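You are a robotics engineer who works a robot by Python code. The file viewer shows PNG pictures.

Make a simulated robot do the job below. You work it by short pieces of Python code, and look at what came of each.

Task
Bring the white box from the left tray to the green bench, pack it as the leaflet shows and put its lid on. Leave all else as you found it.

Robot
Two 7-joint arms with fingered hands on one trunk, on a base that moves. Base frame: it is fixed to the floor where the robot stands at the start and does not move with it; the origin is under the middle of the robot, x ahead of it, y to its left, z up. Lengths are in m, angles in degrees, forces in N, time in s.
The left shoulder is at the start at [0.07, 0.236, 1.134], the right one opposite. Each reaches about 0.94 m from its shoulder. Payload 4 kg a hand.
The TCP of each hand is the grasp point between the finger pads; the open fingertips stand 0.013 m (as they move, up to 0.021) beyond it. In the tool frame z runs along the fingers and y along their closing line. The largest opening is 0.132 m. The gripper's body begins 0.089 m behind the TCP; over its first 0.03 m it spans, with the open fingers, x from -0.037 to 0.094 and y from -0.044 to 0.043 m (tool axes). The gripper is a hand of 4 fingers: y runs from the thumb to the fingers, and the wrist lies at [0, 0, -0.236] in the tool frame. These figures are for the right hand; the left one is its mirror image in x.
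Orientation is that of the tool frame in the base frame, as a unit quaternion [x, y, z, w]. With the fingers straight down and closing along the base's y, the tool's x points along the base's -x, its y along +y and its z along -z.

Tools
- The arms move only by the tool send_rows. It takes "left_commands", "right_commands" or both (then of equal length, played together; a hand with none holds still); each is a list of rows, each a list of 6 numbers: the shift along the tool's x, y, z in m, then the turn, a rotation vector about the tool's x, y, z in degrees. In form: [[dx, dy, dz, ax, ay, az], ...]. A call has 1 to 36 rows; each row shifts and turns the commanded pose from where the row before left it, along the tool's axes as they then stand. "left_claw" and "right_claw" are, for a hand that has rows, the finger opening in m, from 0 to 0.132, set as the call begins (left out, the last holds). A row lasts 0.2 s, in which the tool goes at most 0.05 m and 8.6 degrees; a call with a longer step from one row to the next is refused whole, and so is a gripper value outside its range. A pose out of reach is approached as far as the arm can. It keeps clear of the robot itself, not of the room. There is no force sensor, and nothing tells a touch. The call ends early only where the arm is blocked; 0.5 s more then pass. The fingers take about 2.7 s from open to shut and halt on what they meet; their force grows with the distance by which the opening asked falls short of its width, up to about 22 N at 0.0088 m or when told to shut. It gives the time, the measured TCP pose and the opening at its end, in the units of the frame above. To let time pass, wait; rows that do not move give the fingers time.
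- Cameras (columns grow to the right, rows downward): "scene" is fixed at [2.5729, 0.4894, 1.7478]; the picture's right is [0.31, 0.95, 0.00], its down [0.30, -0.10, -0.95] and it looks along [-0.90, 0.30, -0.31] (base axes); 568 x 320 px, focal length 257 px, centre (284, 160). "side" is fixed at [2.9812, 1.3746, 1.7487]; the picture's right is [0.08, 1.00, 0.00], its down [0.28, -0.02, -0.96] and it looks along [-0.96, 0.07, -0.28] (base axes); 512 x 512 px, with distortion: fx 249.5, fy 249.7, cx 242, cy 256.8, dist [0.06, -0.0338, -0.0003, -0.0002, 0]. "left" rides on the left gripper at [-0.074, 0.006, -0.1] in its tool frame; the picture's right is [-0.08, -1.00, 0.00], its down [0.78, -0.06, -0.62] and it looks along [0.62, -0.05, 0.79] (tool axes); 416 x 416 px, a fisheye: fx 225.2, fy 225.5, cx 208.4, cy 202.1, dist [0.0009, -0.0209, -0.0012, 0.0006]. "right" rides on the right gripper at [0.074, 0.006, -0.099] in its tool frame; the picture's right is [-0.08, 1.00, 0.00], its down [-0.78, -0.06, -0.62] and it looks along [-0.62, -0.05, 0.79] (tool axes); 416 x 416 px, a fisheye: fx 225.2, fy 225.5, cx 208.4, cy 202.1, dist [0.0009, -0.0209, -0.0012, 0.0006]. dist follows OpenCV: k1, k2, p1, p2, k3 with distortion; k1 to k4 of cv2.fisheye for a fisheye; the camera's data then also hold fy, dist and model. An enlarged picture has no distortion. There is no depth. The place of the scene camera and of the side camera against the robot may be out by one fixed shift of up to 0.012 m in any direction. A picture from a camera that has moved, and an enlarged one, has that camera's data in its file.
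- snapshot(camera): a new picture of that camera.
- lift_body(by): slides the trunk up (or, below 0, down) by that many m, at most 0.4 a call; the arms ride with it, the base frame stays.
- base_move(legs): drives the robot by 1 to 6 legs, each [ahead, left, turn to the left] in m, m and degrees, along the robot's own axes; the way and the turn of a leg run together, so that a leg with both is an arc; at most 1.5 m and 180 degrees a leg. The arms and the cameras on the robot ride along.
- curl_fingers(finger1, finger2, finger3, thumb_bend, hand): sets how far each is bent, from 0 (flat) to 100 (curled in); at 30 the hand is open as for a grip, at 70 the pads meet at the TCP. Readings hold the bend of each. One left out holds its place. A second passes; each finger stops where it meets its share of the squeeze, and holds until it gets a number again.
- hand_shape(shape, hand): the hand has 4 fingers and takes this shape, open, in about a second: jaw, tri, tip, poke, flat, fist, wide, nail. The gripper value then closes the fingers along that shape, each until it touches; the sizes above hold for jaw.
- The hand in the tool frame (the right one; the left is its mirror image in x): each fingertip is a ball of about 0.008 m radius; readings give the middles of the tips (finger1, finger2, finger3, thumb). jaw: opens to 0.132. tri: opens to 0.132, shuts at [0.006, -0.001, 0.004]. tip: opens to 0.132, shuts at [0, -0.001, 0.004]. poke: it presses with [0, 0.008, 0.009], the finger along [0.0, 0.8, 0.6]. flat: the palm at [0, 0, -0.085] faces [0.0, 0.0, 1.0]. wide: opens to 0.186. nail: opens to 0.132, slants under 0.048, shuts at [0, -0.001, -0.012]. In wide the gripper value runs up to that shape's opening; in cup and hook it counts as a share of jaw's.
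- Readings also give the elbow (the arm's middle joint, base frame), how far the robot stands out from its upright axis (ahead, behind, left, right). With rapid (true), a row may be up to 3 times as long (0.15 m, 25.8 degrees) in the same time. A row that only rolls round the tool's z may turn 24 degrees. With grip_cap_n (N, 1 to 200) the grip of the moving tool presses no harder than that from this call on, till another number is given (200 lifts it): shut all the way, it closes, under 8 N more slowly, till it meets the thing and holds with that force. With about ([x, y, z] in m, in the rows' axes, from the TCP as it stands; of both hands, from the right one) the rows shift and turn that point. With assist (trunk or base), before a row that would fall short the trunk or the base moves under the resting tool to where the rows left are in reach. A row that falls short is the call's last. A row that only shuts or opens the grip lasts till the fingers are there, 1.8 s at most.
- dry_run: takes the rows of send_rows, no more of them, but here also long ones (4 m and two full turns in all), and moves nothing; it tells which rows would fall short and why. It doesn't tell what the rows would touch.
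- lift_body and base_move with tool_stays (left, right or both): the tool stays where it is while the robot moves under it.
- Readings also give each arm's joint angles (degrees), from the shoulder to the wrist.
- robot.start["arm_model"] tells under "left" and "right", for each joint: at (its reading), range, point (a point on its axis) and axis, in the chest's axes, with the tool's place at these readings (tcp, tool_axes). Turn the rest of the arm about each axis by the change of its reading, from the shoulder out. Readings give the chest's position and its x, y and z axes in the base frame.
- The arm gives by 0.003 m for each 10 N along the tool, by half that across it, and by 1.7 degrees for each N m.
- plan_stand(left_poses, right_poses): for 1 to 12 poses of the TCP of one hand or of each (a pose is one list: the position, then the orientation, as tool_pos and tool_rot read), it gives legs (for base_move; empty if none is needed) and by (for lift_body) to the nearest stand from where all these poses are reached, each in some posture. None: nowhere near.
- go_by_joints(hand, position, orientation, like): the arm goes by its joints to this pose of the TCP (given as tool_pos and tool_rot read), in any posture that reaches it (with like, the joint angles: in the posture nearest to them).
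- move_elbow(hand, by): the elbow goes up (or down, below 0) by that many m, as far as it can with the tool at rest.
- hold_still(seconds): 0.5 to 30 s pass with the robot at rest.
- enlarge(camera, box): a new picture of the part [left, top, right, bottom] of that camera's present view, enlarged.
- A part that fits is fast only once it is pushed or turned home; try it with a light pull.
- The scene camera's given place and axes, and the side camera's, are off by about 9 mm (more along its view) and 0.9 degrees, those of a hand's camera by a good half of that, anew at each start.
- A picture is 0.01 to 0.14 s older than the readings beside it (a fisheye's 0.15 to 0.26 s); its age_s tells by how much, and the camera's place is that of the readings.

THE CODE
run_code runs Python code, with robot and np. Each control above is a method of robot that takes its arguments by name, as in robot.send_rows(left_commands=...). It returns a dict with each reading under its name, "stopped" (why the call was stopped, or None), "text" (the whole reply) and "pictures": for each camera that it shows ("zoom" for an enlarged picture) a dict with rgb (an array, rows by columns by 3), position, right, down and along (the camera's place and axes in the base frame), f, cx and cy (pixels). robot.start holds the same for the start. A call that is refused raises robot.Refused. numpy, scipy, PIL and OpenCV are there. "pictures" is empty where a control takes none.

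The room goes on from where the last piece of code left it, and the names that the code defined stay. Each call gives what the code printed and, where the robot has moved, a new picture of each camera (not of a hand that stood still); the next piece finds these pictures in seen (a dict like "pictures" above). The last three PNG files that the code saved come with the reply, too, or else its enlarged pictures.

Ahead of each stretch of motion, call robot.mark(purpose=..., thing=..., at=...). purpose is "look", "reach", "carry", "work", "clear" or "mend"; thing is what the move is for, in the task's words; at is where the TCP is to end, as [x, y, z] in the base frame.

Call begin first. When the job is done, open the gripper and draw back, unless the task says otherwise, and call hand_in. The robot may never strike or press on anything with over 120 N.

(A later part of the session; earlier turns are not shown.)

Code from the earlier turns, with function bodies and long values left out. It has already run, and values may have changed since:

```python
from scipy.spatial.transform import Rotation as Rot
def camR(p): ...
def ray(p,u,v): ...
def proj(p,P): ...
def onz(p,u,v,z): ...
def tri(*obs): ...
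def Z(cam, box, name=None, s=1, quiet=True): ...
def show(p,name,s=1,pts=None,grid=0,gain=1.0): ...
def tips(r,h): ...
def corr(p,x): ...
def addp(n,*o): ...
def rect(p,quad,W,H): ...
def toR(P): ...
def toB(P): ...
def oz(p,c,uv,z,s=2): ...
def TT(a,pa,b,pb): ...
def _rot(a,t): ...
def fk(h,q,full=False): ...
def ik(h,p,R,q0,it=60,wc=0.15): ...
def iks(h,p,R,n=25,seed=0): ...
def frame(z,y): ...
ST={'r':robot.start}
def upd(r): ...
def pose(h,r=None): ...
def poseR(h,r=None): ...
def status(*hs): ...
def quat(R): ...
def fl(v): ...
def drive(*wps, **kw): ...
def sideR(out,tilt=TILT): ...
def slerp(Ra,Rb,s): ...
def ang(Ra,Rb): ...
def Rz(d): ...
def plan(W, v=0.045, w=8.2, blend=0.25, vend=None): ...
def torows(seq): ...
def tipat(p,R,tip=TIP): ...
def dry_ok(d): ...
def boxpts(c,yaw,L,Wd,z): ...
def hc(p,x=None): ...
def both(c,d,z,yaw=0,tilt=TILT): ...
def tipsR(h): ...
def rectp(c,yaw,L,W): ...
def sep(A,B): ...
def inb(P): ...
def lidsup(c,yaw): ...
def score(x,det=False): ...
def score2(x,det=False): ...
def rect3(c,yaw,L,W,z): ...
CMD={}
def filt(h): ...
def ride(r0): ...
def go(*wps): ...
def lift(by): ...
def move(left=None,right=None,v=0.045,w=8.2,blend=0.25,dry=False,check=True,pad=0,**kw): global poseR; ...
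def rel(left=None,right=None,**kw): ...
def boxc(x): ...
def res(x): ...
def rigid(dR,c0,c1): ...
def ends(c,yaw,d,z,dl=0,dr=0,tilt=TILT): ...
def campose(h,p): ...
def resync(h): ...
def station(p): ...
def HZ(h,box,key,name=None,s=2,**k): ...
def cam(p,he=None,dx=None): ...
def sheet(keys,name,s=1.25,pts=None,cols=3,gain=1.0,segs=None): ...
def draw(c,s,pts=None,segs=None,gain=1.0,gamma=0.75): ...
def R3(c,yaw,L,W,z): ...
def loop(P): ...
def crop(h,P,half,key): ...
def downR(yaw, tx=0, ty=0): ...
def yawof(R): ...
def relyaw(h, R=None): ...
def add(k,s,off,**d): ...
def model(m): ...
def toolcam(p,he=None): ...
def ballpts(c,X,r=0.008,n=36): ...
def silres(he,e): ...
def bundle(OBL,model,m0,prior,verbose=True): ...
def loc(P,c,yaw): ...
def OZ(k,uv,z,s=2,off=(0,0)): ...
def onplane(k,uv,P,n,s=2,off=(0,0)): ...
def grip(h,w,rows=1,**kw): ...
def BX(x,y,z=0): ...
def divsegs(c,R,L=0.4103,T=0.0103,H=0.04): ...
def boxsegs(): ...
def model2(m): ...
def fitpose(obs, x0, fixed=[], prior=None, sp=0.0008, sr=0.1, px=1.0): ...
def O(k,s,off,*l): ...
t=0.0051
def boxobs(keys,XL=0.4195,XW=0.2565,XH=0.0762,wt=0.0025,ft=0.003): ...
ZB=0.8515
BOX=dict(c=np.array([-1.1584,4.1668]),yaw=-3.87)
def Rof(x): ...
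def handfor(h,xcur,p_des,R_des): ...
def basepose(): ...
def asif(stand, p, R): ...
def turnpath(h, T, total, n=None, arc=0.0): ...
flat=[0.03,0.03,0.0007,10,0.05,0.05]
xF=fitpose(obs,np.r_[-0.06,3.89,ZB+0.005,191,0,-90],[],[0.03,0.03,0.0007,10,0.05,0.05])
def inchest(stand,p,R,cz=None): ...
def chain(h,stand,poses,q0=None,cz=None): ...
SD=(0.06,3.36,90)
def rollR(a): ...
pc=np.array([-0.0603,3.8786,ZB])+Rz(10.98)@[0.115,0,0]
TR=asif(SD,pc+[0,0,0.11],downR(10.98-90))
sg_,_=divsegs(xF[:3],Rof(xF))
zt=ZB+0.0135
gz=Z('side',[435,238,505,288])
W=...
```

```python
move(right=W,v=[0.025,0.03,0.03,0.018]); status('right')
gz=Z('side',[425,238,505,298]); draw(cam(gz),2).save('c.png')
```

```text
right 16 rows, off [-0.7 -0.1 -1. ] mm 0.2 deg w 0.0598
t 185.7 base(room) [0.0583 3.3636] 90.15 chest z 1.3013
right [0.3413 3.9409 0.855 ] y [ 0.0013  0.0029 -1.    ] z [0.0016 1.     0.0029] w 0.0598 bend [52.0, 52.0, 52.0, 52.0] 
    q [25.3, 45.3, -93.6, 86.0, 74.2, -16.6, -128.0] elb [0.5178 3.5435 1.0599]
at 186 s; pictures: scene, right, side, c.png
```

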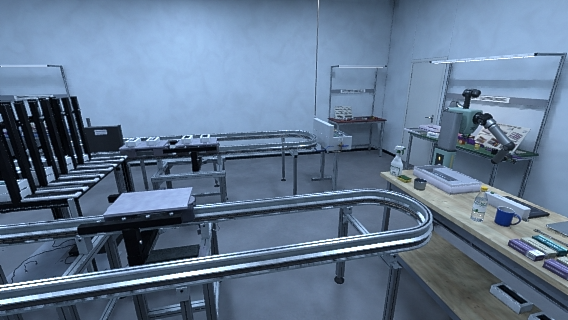

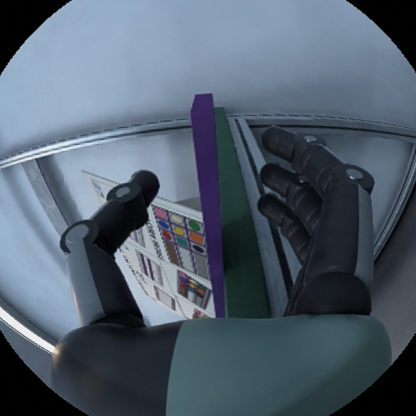

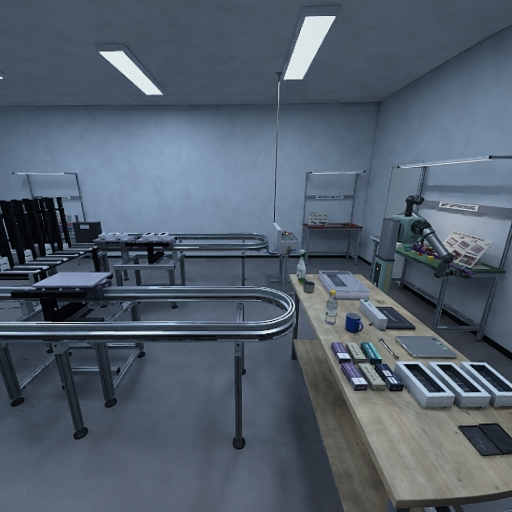

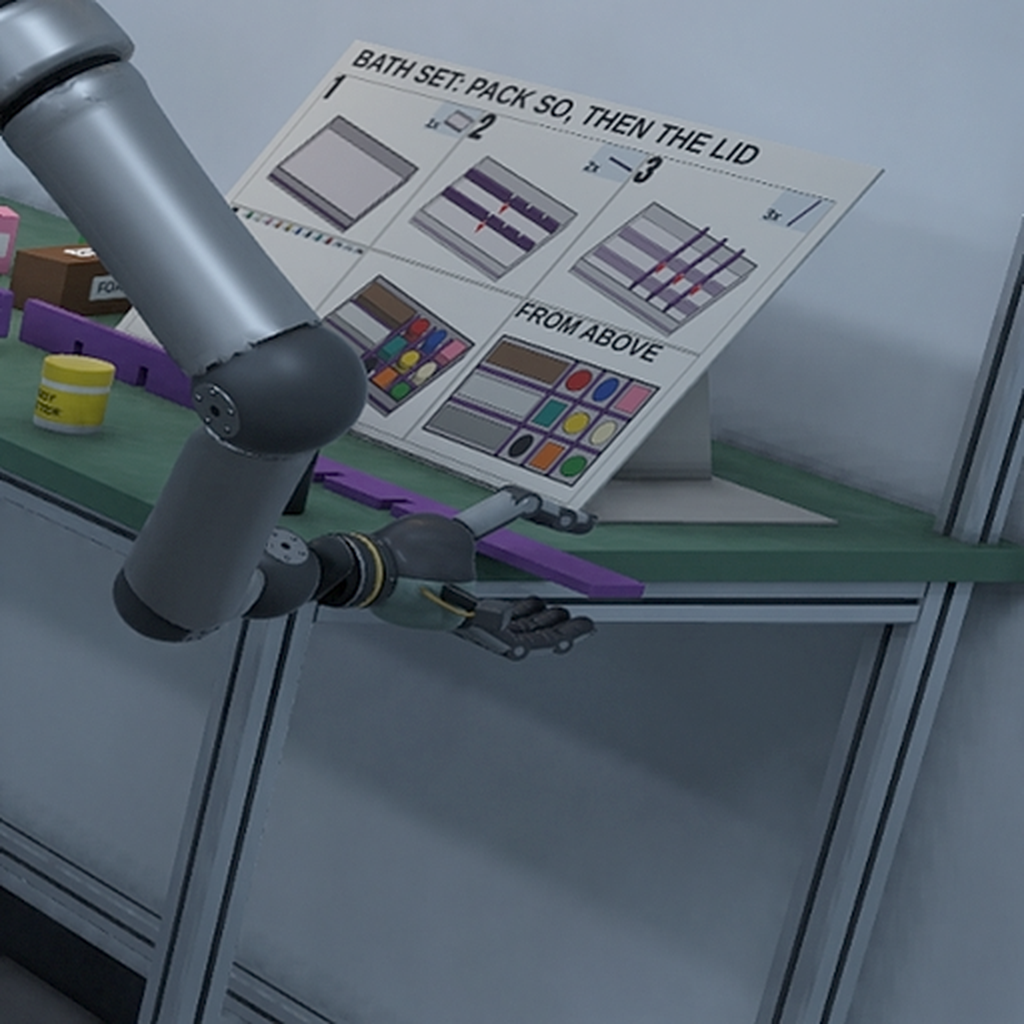

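```python
piv=np.array([0.342,3.9665,ZB]); p0,R0_=CMD['right']
W=[]
for a in(22.5,45,67.5,90):
    D=Rot.from_euler('x',-a,degrees=True).as_matrix(); W.append((piv+D@(p0-piv)+[0,0,0.0015 if a<90 else 0.0005],D@R0_))
S=move(right=W,w=6,dry=True)
if dry_ok(ST['dry']):
    grip('right',0.0,grip_cap_n=16)
    move(right=W,w=6); status('right'); print(ST['r']['right_fingertips'])
    gz=Z('side',[435,238,505,288]); draw(cam(gz),2).save('c.png'); HZ('right',[130,0,300,320],'r19a'); sheet(['r19a'],'a.png',2)
```

```text
17 rows; every row is in reach
right w 0.0054 [70.0, 70.0, 70.0, 66.0] [[0.0224, 0.0083, 0.0053], [0.0, 0.0077, 0.0069], [-0.0232, 0.0081, 0.0048], [-0.0005, -0.015, 0.0026]]
right 16 rows, off [-1.   0.6 -0.2] mm 0.23 deg w 0.0063
t 192.1 base(room) [0.0583 3.3637] 90.15 chest z 1.3028
right [0.3408 3.9714 0.8773] y [-0.0007 -1.     -0.0041] z [ 0.0018  0.0041 -1.    ] w 0.0063 bend [70.0, 70.0, 70.0, 66.0] 
    q [75.2, 36.6, -83.3, 68.4, -83.2, -10.5, -59.1] elb [0.4722 3.7215 1.2312]
[[0.0224, 0.0083, 0.0053], [0.0003, 0.0072, 0.0038], [-0.0232, 0.0081, 0.0048], [-0.0005, -0.015, 0.0026]]
at 192 s; pictures: scene, right, side, c.png, a.png
```

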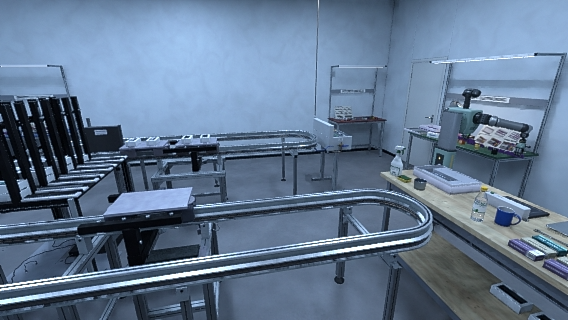

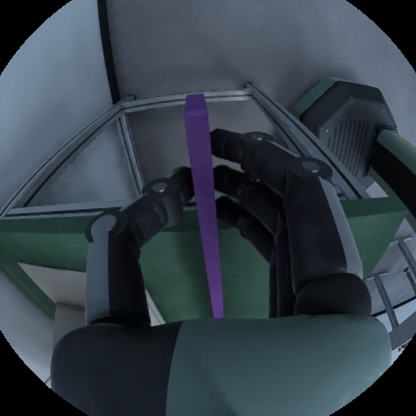

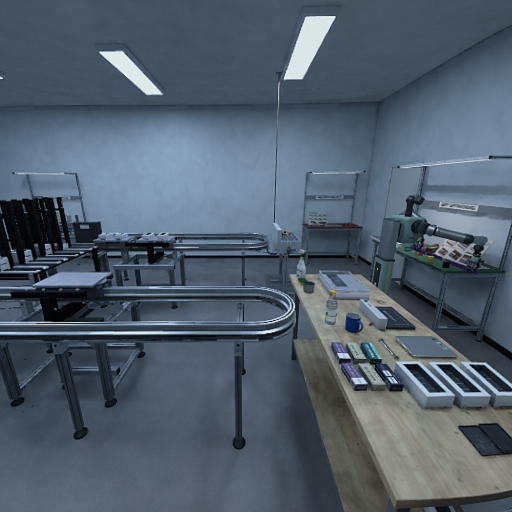

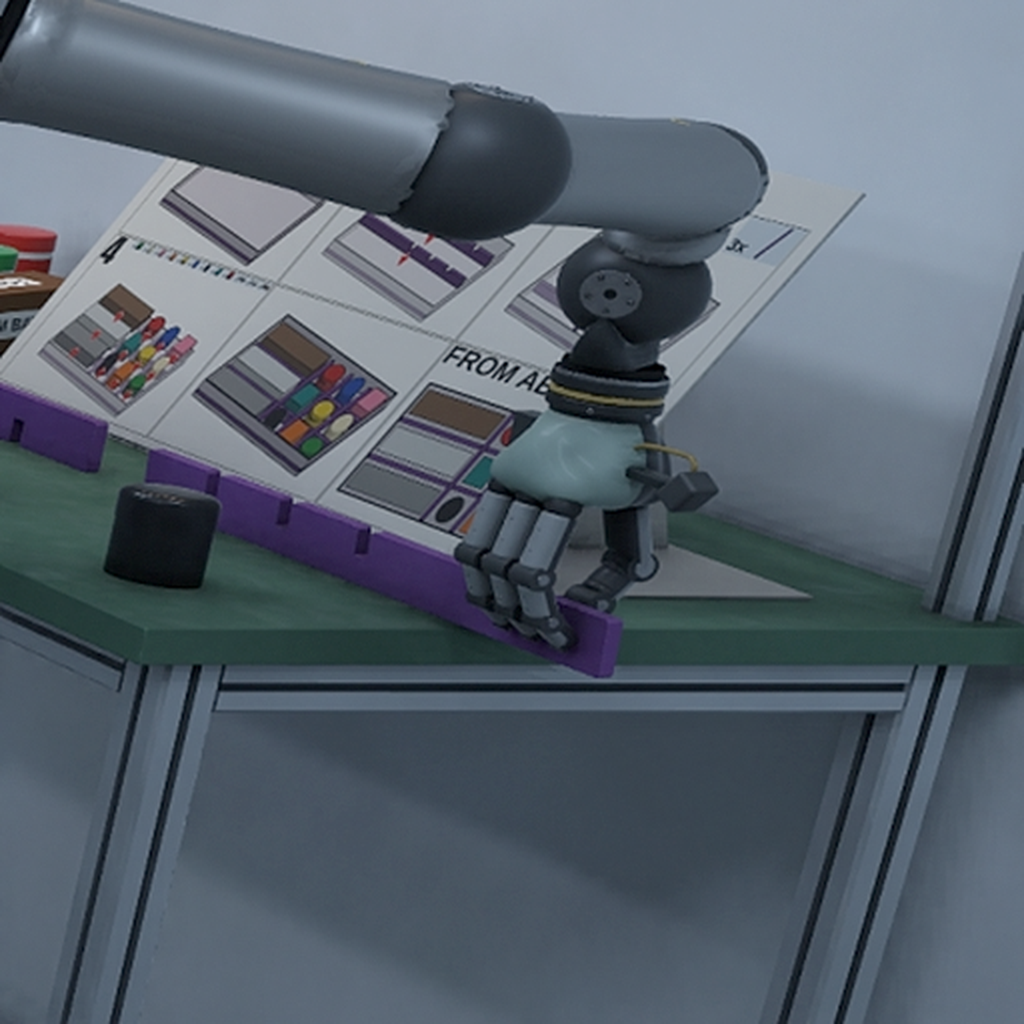

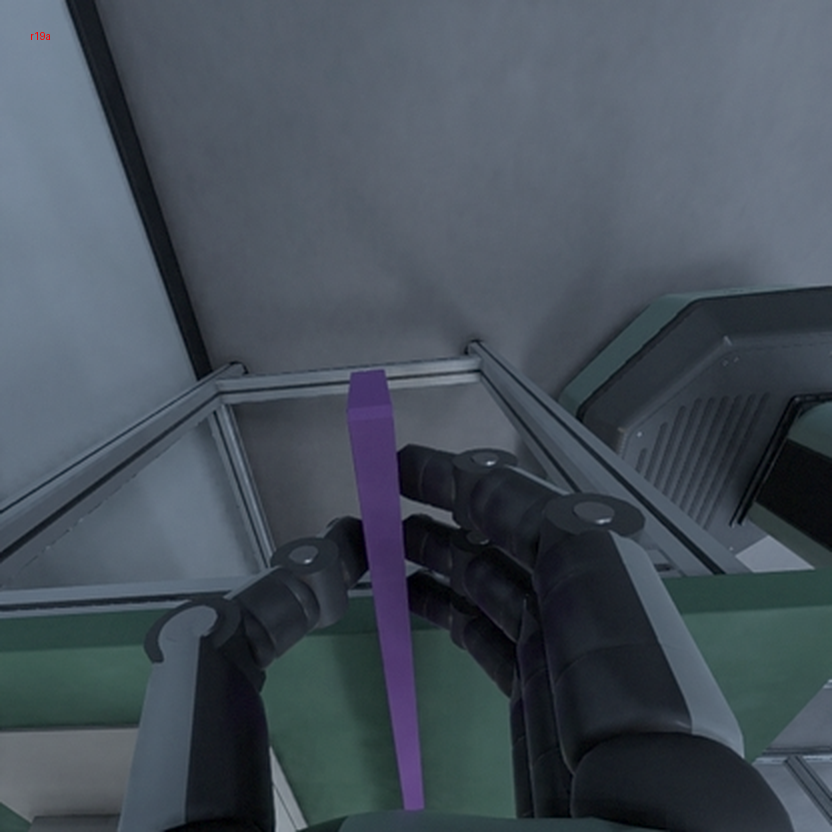

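```python
grip('right',0.036)
robot.mark(purpose='reach',thing='long divider',at=fl(toB([0.185,3.974,0.87])))
p0,R0_=CMD['right']
W=[(p0+[0,0,0.05],R0_),(np.array([0.27,3.96,0.945]),downR(-180)),(np.array([0.185,3.974,0.935]),downR(-269))]
move(right=W,v=[0.025,0.04,0.04]); status('right')
HZ('right',[140,0,300,170],'r20a'); HZ('right',[140,140,300,315],'r20b'); sheet(['r20a','r20b'],'a.png',2,cols=2)
```

```text
right w 0.0362 [59.0, 59.0, 59.0, 59.0] [[0.0231, 0.0269, 0.0048], [0.0, 0.0263, 0.0067], [-0.0227, 0.0265, 0.0049], [0.0005, -0.0293, 0.0038]]
right 25 rows, off [-1.2 -0.4 -0.3] mm 0.34 deg w 0.0358
t 199.1 base(room) [0.0583 3.3637] 90.15 chest z 1.3028
right [0.1838 3.9736 0.9347] y [-0.0213  0.9998 -0.0039] z [ 0.0023 -0.0039 -1.    ] w 0.0358 bend [59.0, 59.0, 59.0, 59.0] 
    q [95.1, 18.5, -109.8, 73.3, -73.9, 9.7, 144.3] elb [0.3724 3.7701 1.3243]
at 199 s; pictures: scene, right, side, a.png
```

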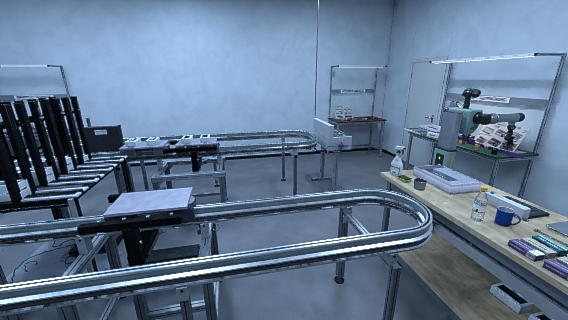

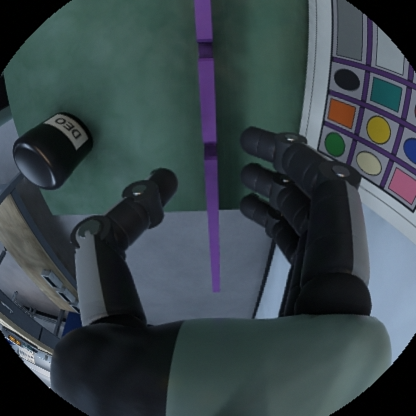

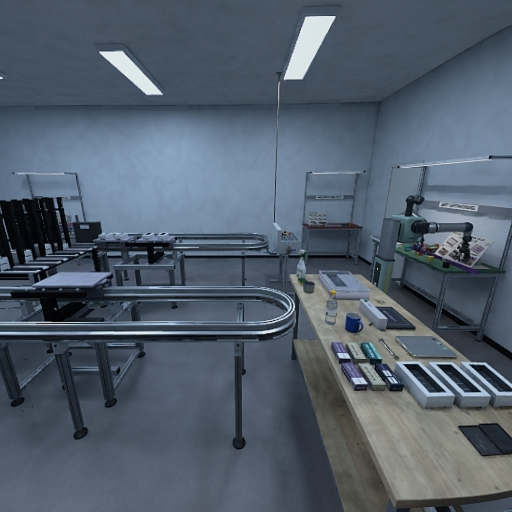

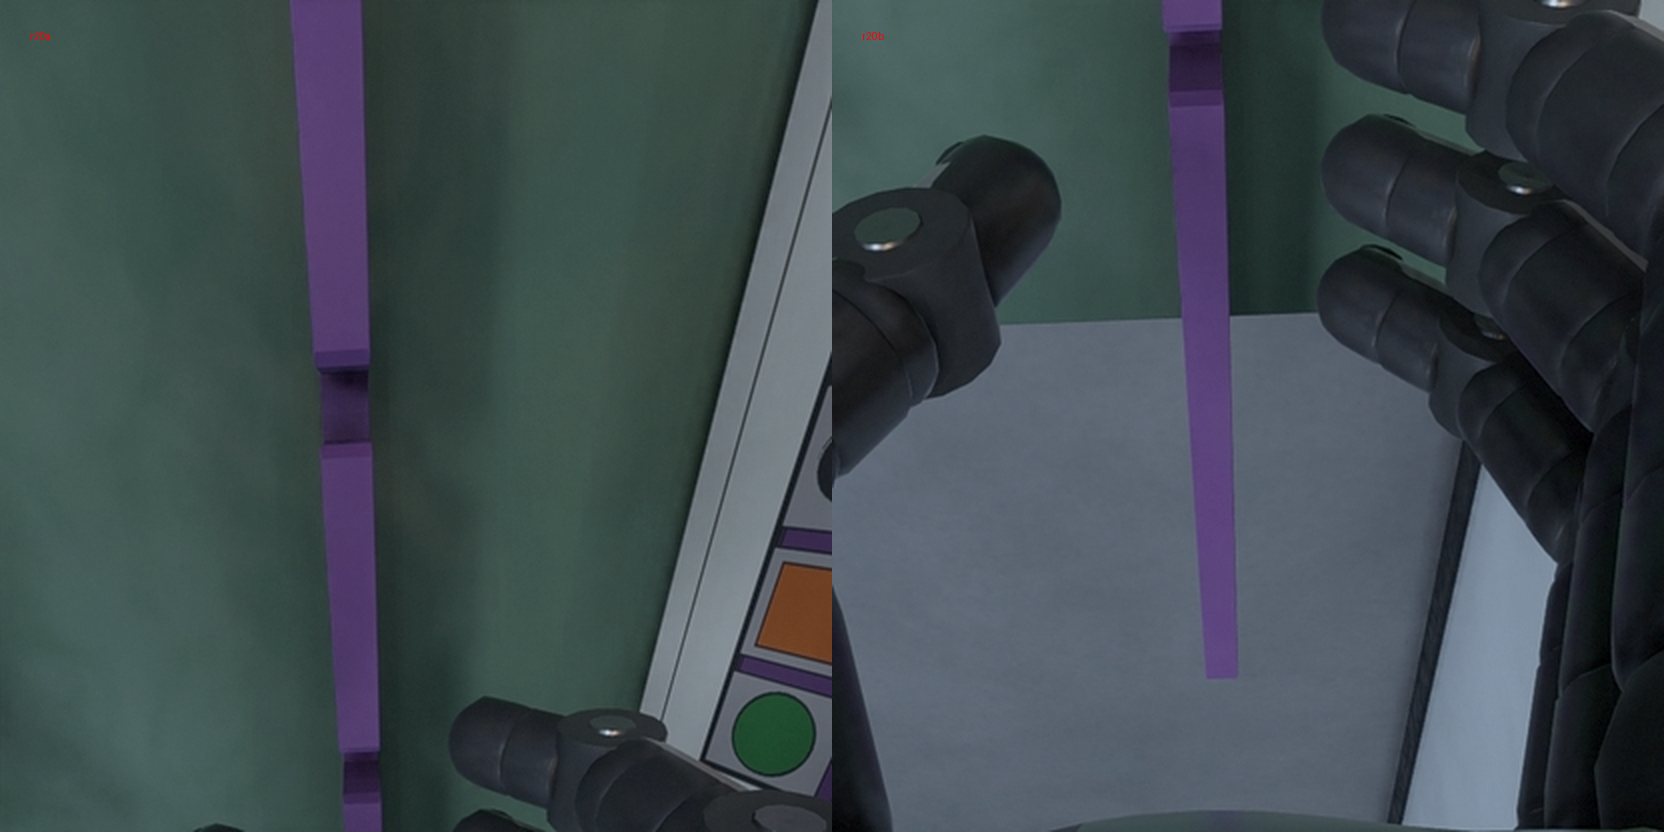

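```python
obs=O('r20a',2,0,((313,351),(0.077,t,0.04)),((370,349),(0.077,-t,0.04)),((322,459),(0.062,t,0.04)),((372,457),(0.062,-t,0.04)))
obs+=O('r20b',2,832,((1162,26),(0.0055,t,0.04)),((1222,24),(0.0055,-t,0.04)),((1169,107),(-0.0095,t,0.04)),((1224,105),(-0.0095,-t,0.04)),((1207,679),(-0.2032,t,0.04)),((1238,678),(-0.2032,-t,0.04)))
xL2=fitpose(obs,np.r_[0.182,3.974,ZB,180,0,0],[],flat)
gR=(np.r_[xL2[:2],ZB+0.0165]+Rz(xL2[3])@[-0.002,0,0]+[0,0.002,0],downR(xL2[3]-90))
move(right=[(gR[0]+[0,0,0.02],gR[1]),gR],v=[0.03,0.01])
grip('right',0.0,grip_cap_n=200)
HZ('right',[140,130,300,320],'r21z')
robot.mark(purpose='carry',thing='long divider',at=fl(toB(BX(0,-0.044,0.02))))
rel(right=[0,0,0.03],v=0.012,pad=2); print(ST['r']['right_fingertips'])
HZ('right',[140,130,300,320],'r21a'); sheet(['r21z','r21a'],'a.png',2,cols=2); gz=Z('side',[435,238,505,288]); draw(cam(gz),2).save('c.png')
```

```text
pose [  0.1806   3.9752   0.8523 179.3886  -0.009   -0.0001] sd [0.0008 0.0008 0.0007 0.1432 0.0488 0.05  ] 
 res [-0.5  1.1  0.5  0.2 -1.5  0.5  0.8 -0.1 -0.  -0.5  0.7 -0.9 -0.8 -0.3  0.7 -0.6 -0.8  0.3  0.5  0.3]
right 5 rows, off [0.7 1.  0.2] mm 0.16 deg w 0.0358
right w 0.0041 [70.0, 70.0, 70.0, 67.0] [[0.0225, 0.0075, 0.0046], [-0.0003, 0.0082, 0.0056], [-0.0231, 0.0094, 0.0061], [-0.0003, -0.0141, 0.0044]]
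right 6 rows, off [ 0.9 -1.   0.3] mm 0.18 deg w 0.0036
[[0.0225, 0.0075, 0.0046], [-0.0003, 0.0082, 0.0056], [-0.0227, 0.0081, 0.0047], [-0.0003, -0.0141, 0.0044]]
at 204 s; pictures: scene, right, side, a.png, c.png
```

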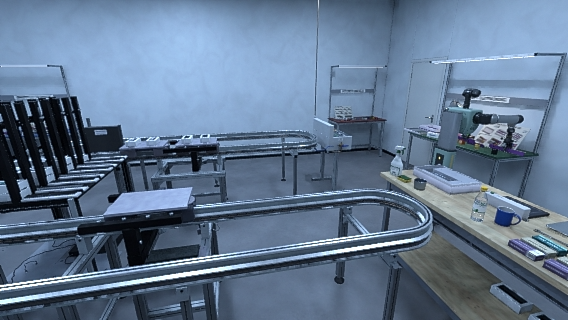

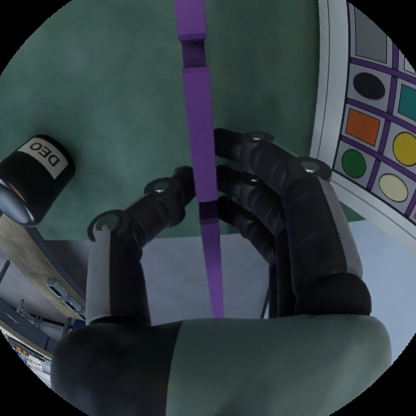

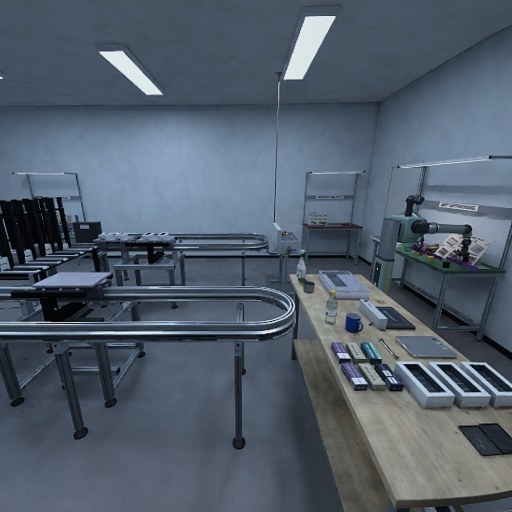

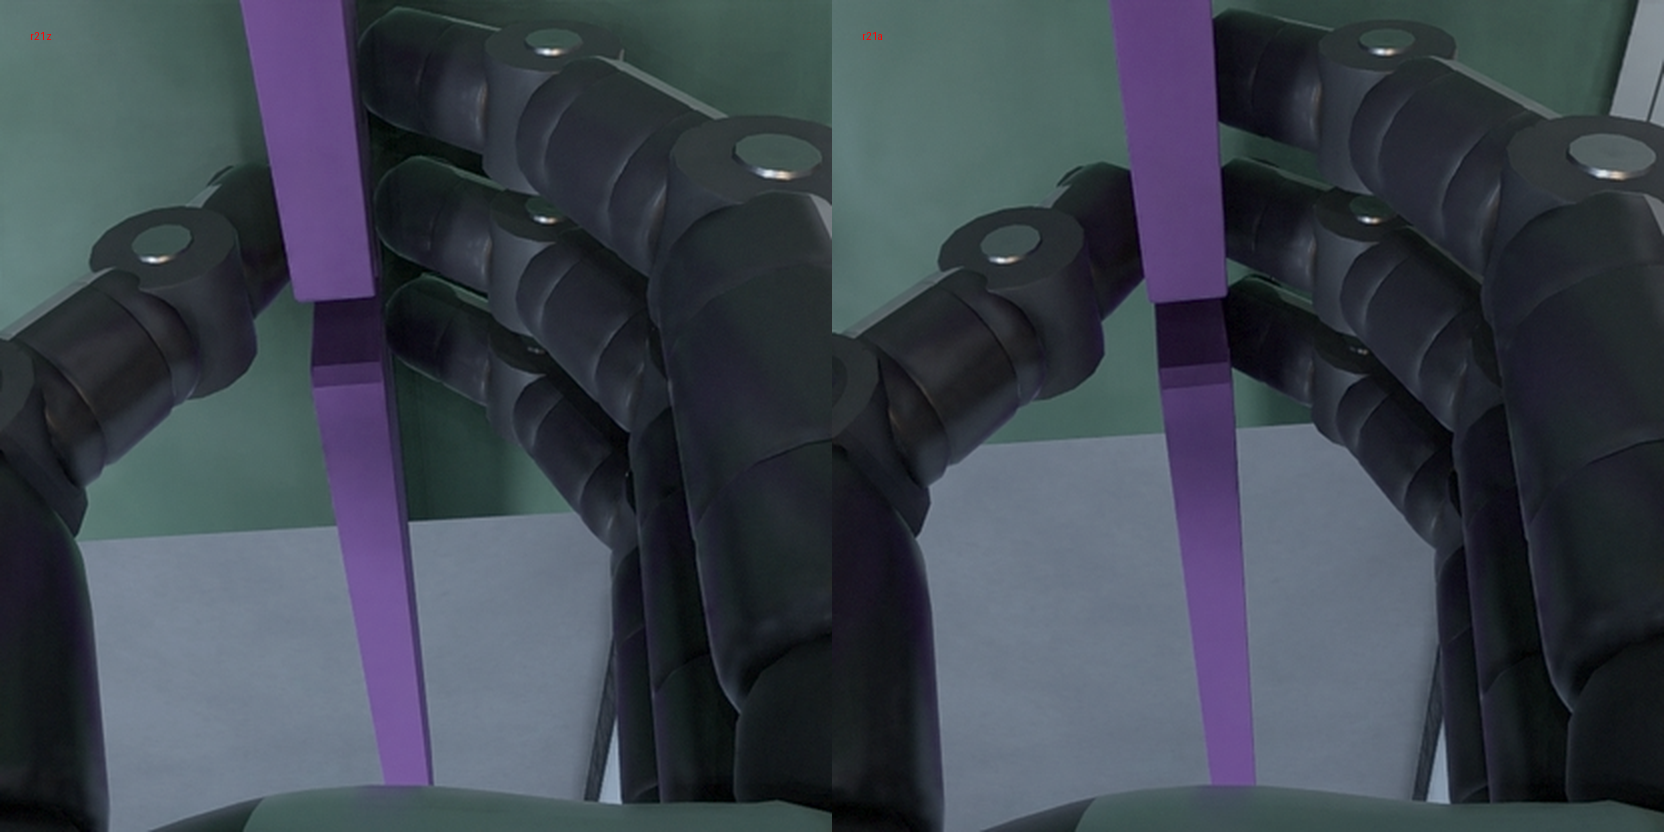

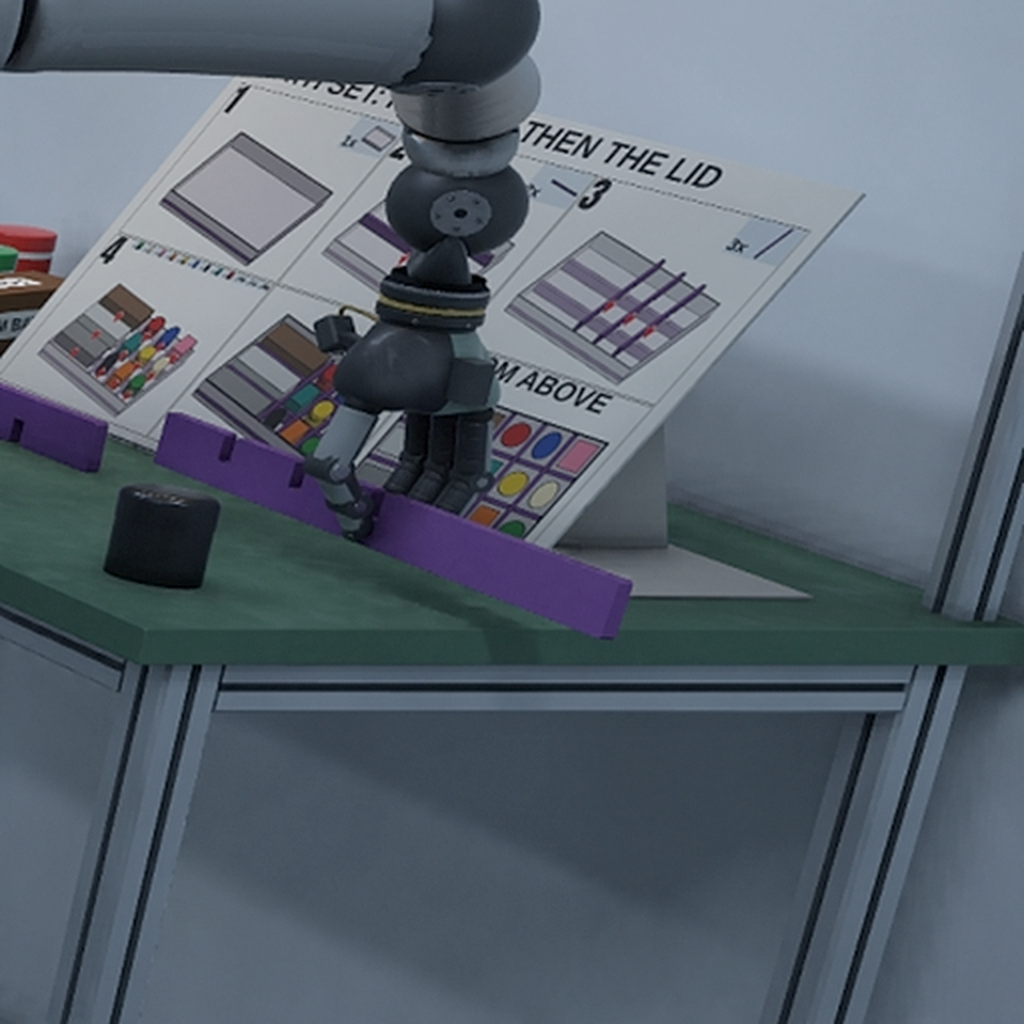

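```python
SC=(-0.91,3.63,110)
TR=asif(SC,BX(-0.002,-0.046,0.145),downR(BOX['yaw']-90)); TL=asif(SC,[-1.42,4.04,1.05],downR(BOX['yaw']))
print(TR[0],yawof(TR[1]),TL[0],yawof(TL[1]))
p0,R0_=CMD['right']; y0=yawof(R0_); yT=yawof(TR[1])%360; pl,Rl=CMD['left']
WR=[(np.array([0.19,3.95,0.975]),R0_),(np.array([0.24,3.86,1.0]),downR(y0+25)),(np.array([0.22,3.85,1.0]),downR(y0+90)),(np.array([0.12,3.88,1.0]),downR(yT-20)),TR]
WL=[(pl*(1-s)+TL[0]*s,slerp(Rl,TL[1],s)) for s in(0.1,0.35,0.7,0.95,1)]
move(right=WR,left=WL,v=[0.03,0.04,0.04,0.04,0.04],w=7.5); status()
HZ('right',[140,130,300,320],'r22a'); HZ('left',[130,130,300,335],'l22a'); sheet(['r22a','l22a'],'a.png',2,cols=2)
```

```text
[-0.0134  3.9115  0.9965] -113.72 [-0.2822  3.9224  1.05  ] -23.719999999999995
left 26 rows, off [1.1 0.8 1.8] mm 0.16 deg w 0.0047
right 26 rows, off [0.2 0.4 0.3] mm 0.44 deg w 0.0033
t 210.2 base(room) [0.0583 3.3636] 90.15 chest z 1.3025
left [-0.2811  3.9233  1.0518] y [ 0.9153 -0.4027 -0.0027] z [-0.0028  0.0004 -1.    ] w 0.0047 bend [69.0, 69.0, 70.0, 68.0] 
    q [120.3, 45.3, -126.0, 93.1, -75.3, 19.7, 19.8] elb [-0.4074  3.6664  1.418 ]
right [-0.0132  3.9119  0.9968] y [-0.4046 -0.9145 -0.0048] z [-0.003   0.0065 -1.    ] w 0.0033 bend [70.0, 70.0, 70.0, 67.0] 
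    q [110.5, -6.8, -120.8, 75.9, -61.7, 27.0, 18.2] elb [0.2267 3.7587 1.4061]
at 210 s; pictures: scene, right, left, side, a.png
```

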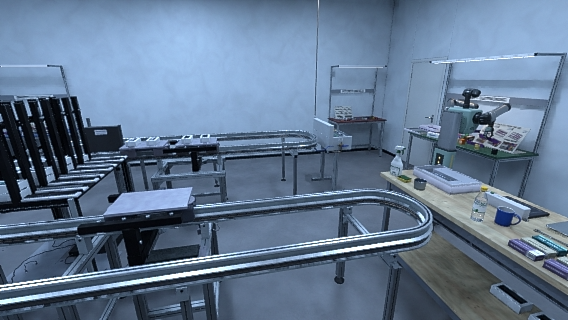

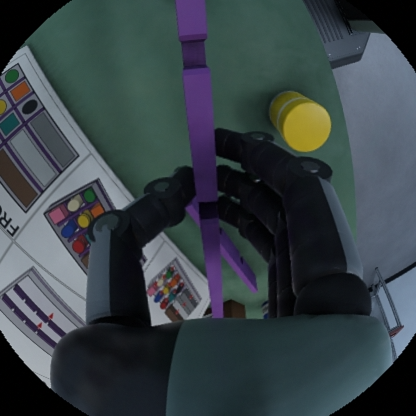

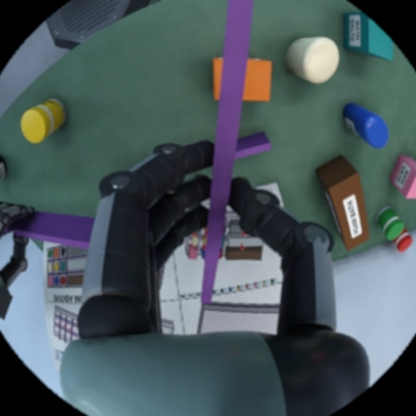

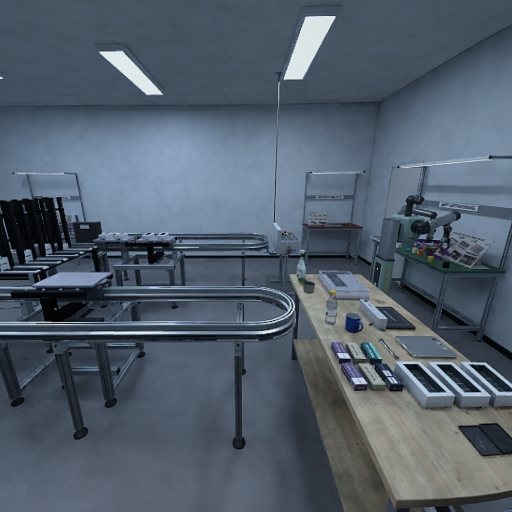

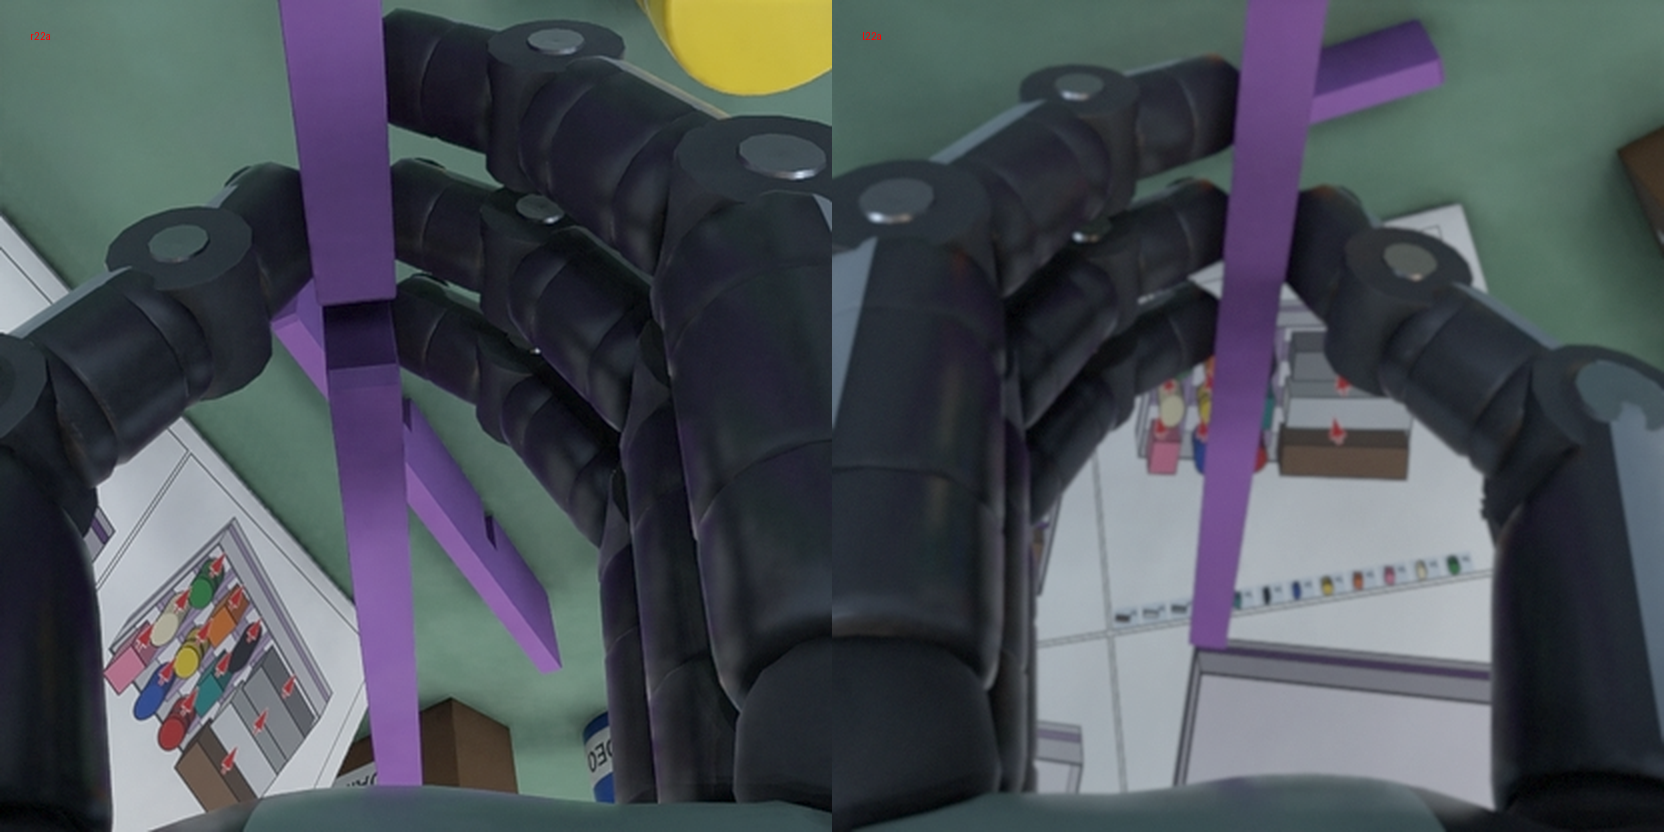

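```python
HZ('left',[200,0,400,200],'l22s'); HZ('left',[300,130,416,260],'l22t'); HZ('right',[255,75,345,165],'r22y')
go((-0.75,3.42,97),SC); status(); print(ST['r']['left_fingertips'],ST['r']['right_fingertips'])
```

```text
legs [[0.10675, 0.80368, 6.85], [0.24207, 0.10678, 13.0]]
t 217.3 base(room) [-0.9198  3.614 ] 110.65 chest z 1.3031
left [-1.4344  4.0226  1.05  ] y [ 0.9986 -0.0527  0.0015] z [ 0.0015 -0.0014 -1.    ] w 0.0047 bend [69.0, 69.0, 70.0, 68.0] 
    q [120.3, 45.3, -126.0, 93.2, -75.3, 19.7, 19.9] elb [-1.4597  3.7377  1.4191]
right [-1.1815  4.1082  0.9973] y [-0.0548 -0.9985 -0.0018] z [-0.0021  0.0019 -1.    ] w 0.0033 bend [70.0, 70.0, 70.0, 68.0] 
    q [110.5, -7.0, -120.9, 75.6, -61.9, 27.3, 18.0] elb [-0.9036  4.0444  1.4059]
[[-0.0225, 0.0089, 0.0053], [-0.0002, 0.0082, 0.0055], [0.0236, 0.0076, 0.0048], [-0.0007, -0.0132, 0.003]] [[0.0225, 0.0075, 0.0046], [-0.0007, 0.0084, 0.0046], [-0.0225, 0.0082, 0.0054], [-0.0003, -0.0141, 0.0044]]
at 217 s; pictures: scene, right, left, side, 275_zoom.png, 276_zoom.png, 277_zoom.png
```

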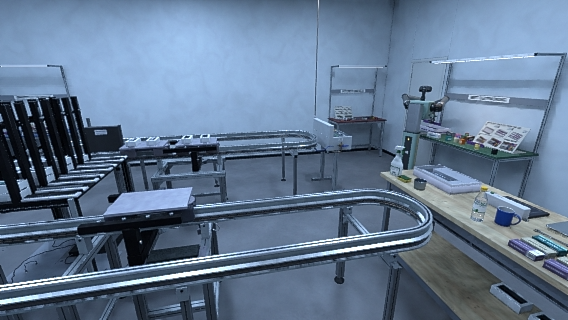

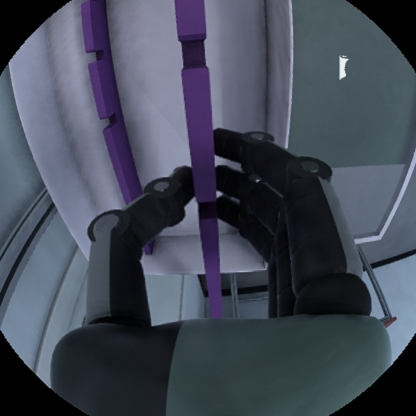

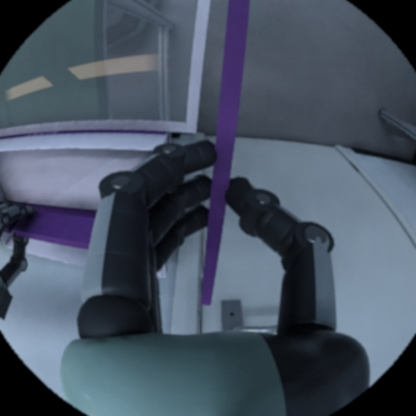

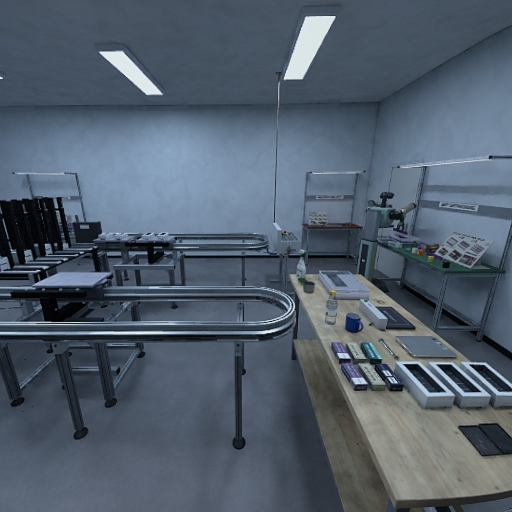

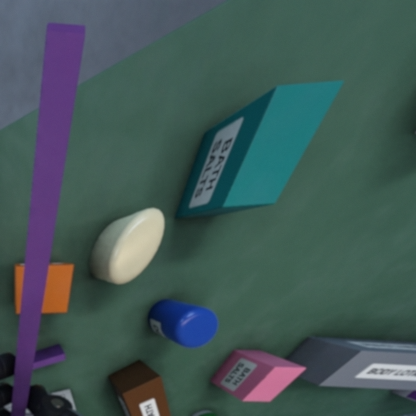

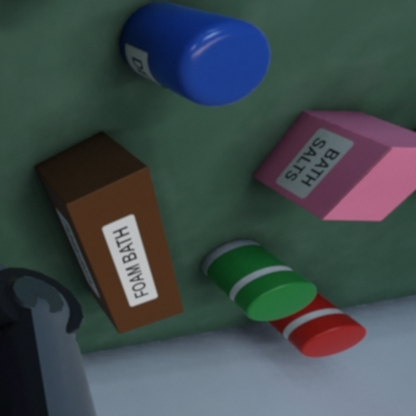

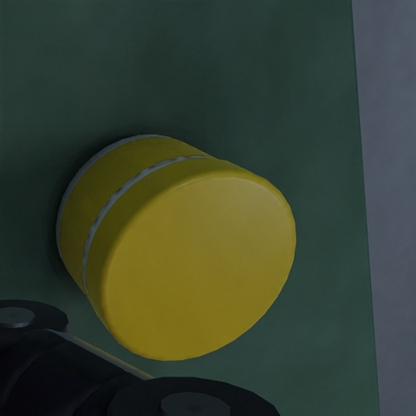

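```python
move(right=[(BX(-0.002,-0.0437-0.003,0.076+0.012+0.0165),downR(BOX['yaw']-90))],v=0.015)
HZ('right',[140,0,260,120],'r23a'); HZ('right',[140,130,300,320],'r23b'); HZ('right',[60,20,200,170],'r23c'); HZ('left',[0,110,150,290],'l23a')
s1,_=divsegs(BX(0,-0.0437,0.088),Rz(BOX['yaw'])); s2,_=divsegs(BX(0,0.0437,0.003),Rz(BOX['yaw']))
sheet(['r23a','r23b'],'a.png',2,cols=2,segs=s1[4:8]+s2[4:8]+boxsegs()); sheet(['r23c','l23a'],'b.png',2,cols=2,segs=s1+s2[4:8]+boxsegs())
hs3=Z('scene',[408,112,462,146]); draw(cam(hs3),2).save('c.png')
```

```text
right 5 rows, off [ 1.6 -0.4  0.2] mm 0.31 deg w 0.0033
at 219 s; pictures: scene, right, side, a.png, b.png, c.png
```

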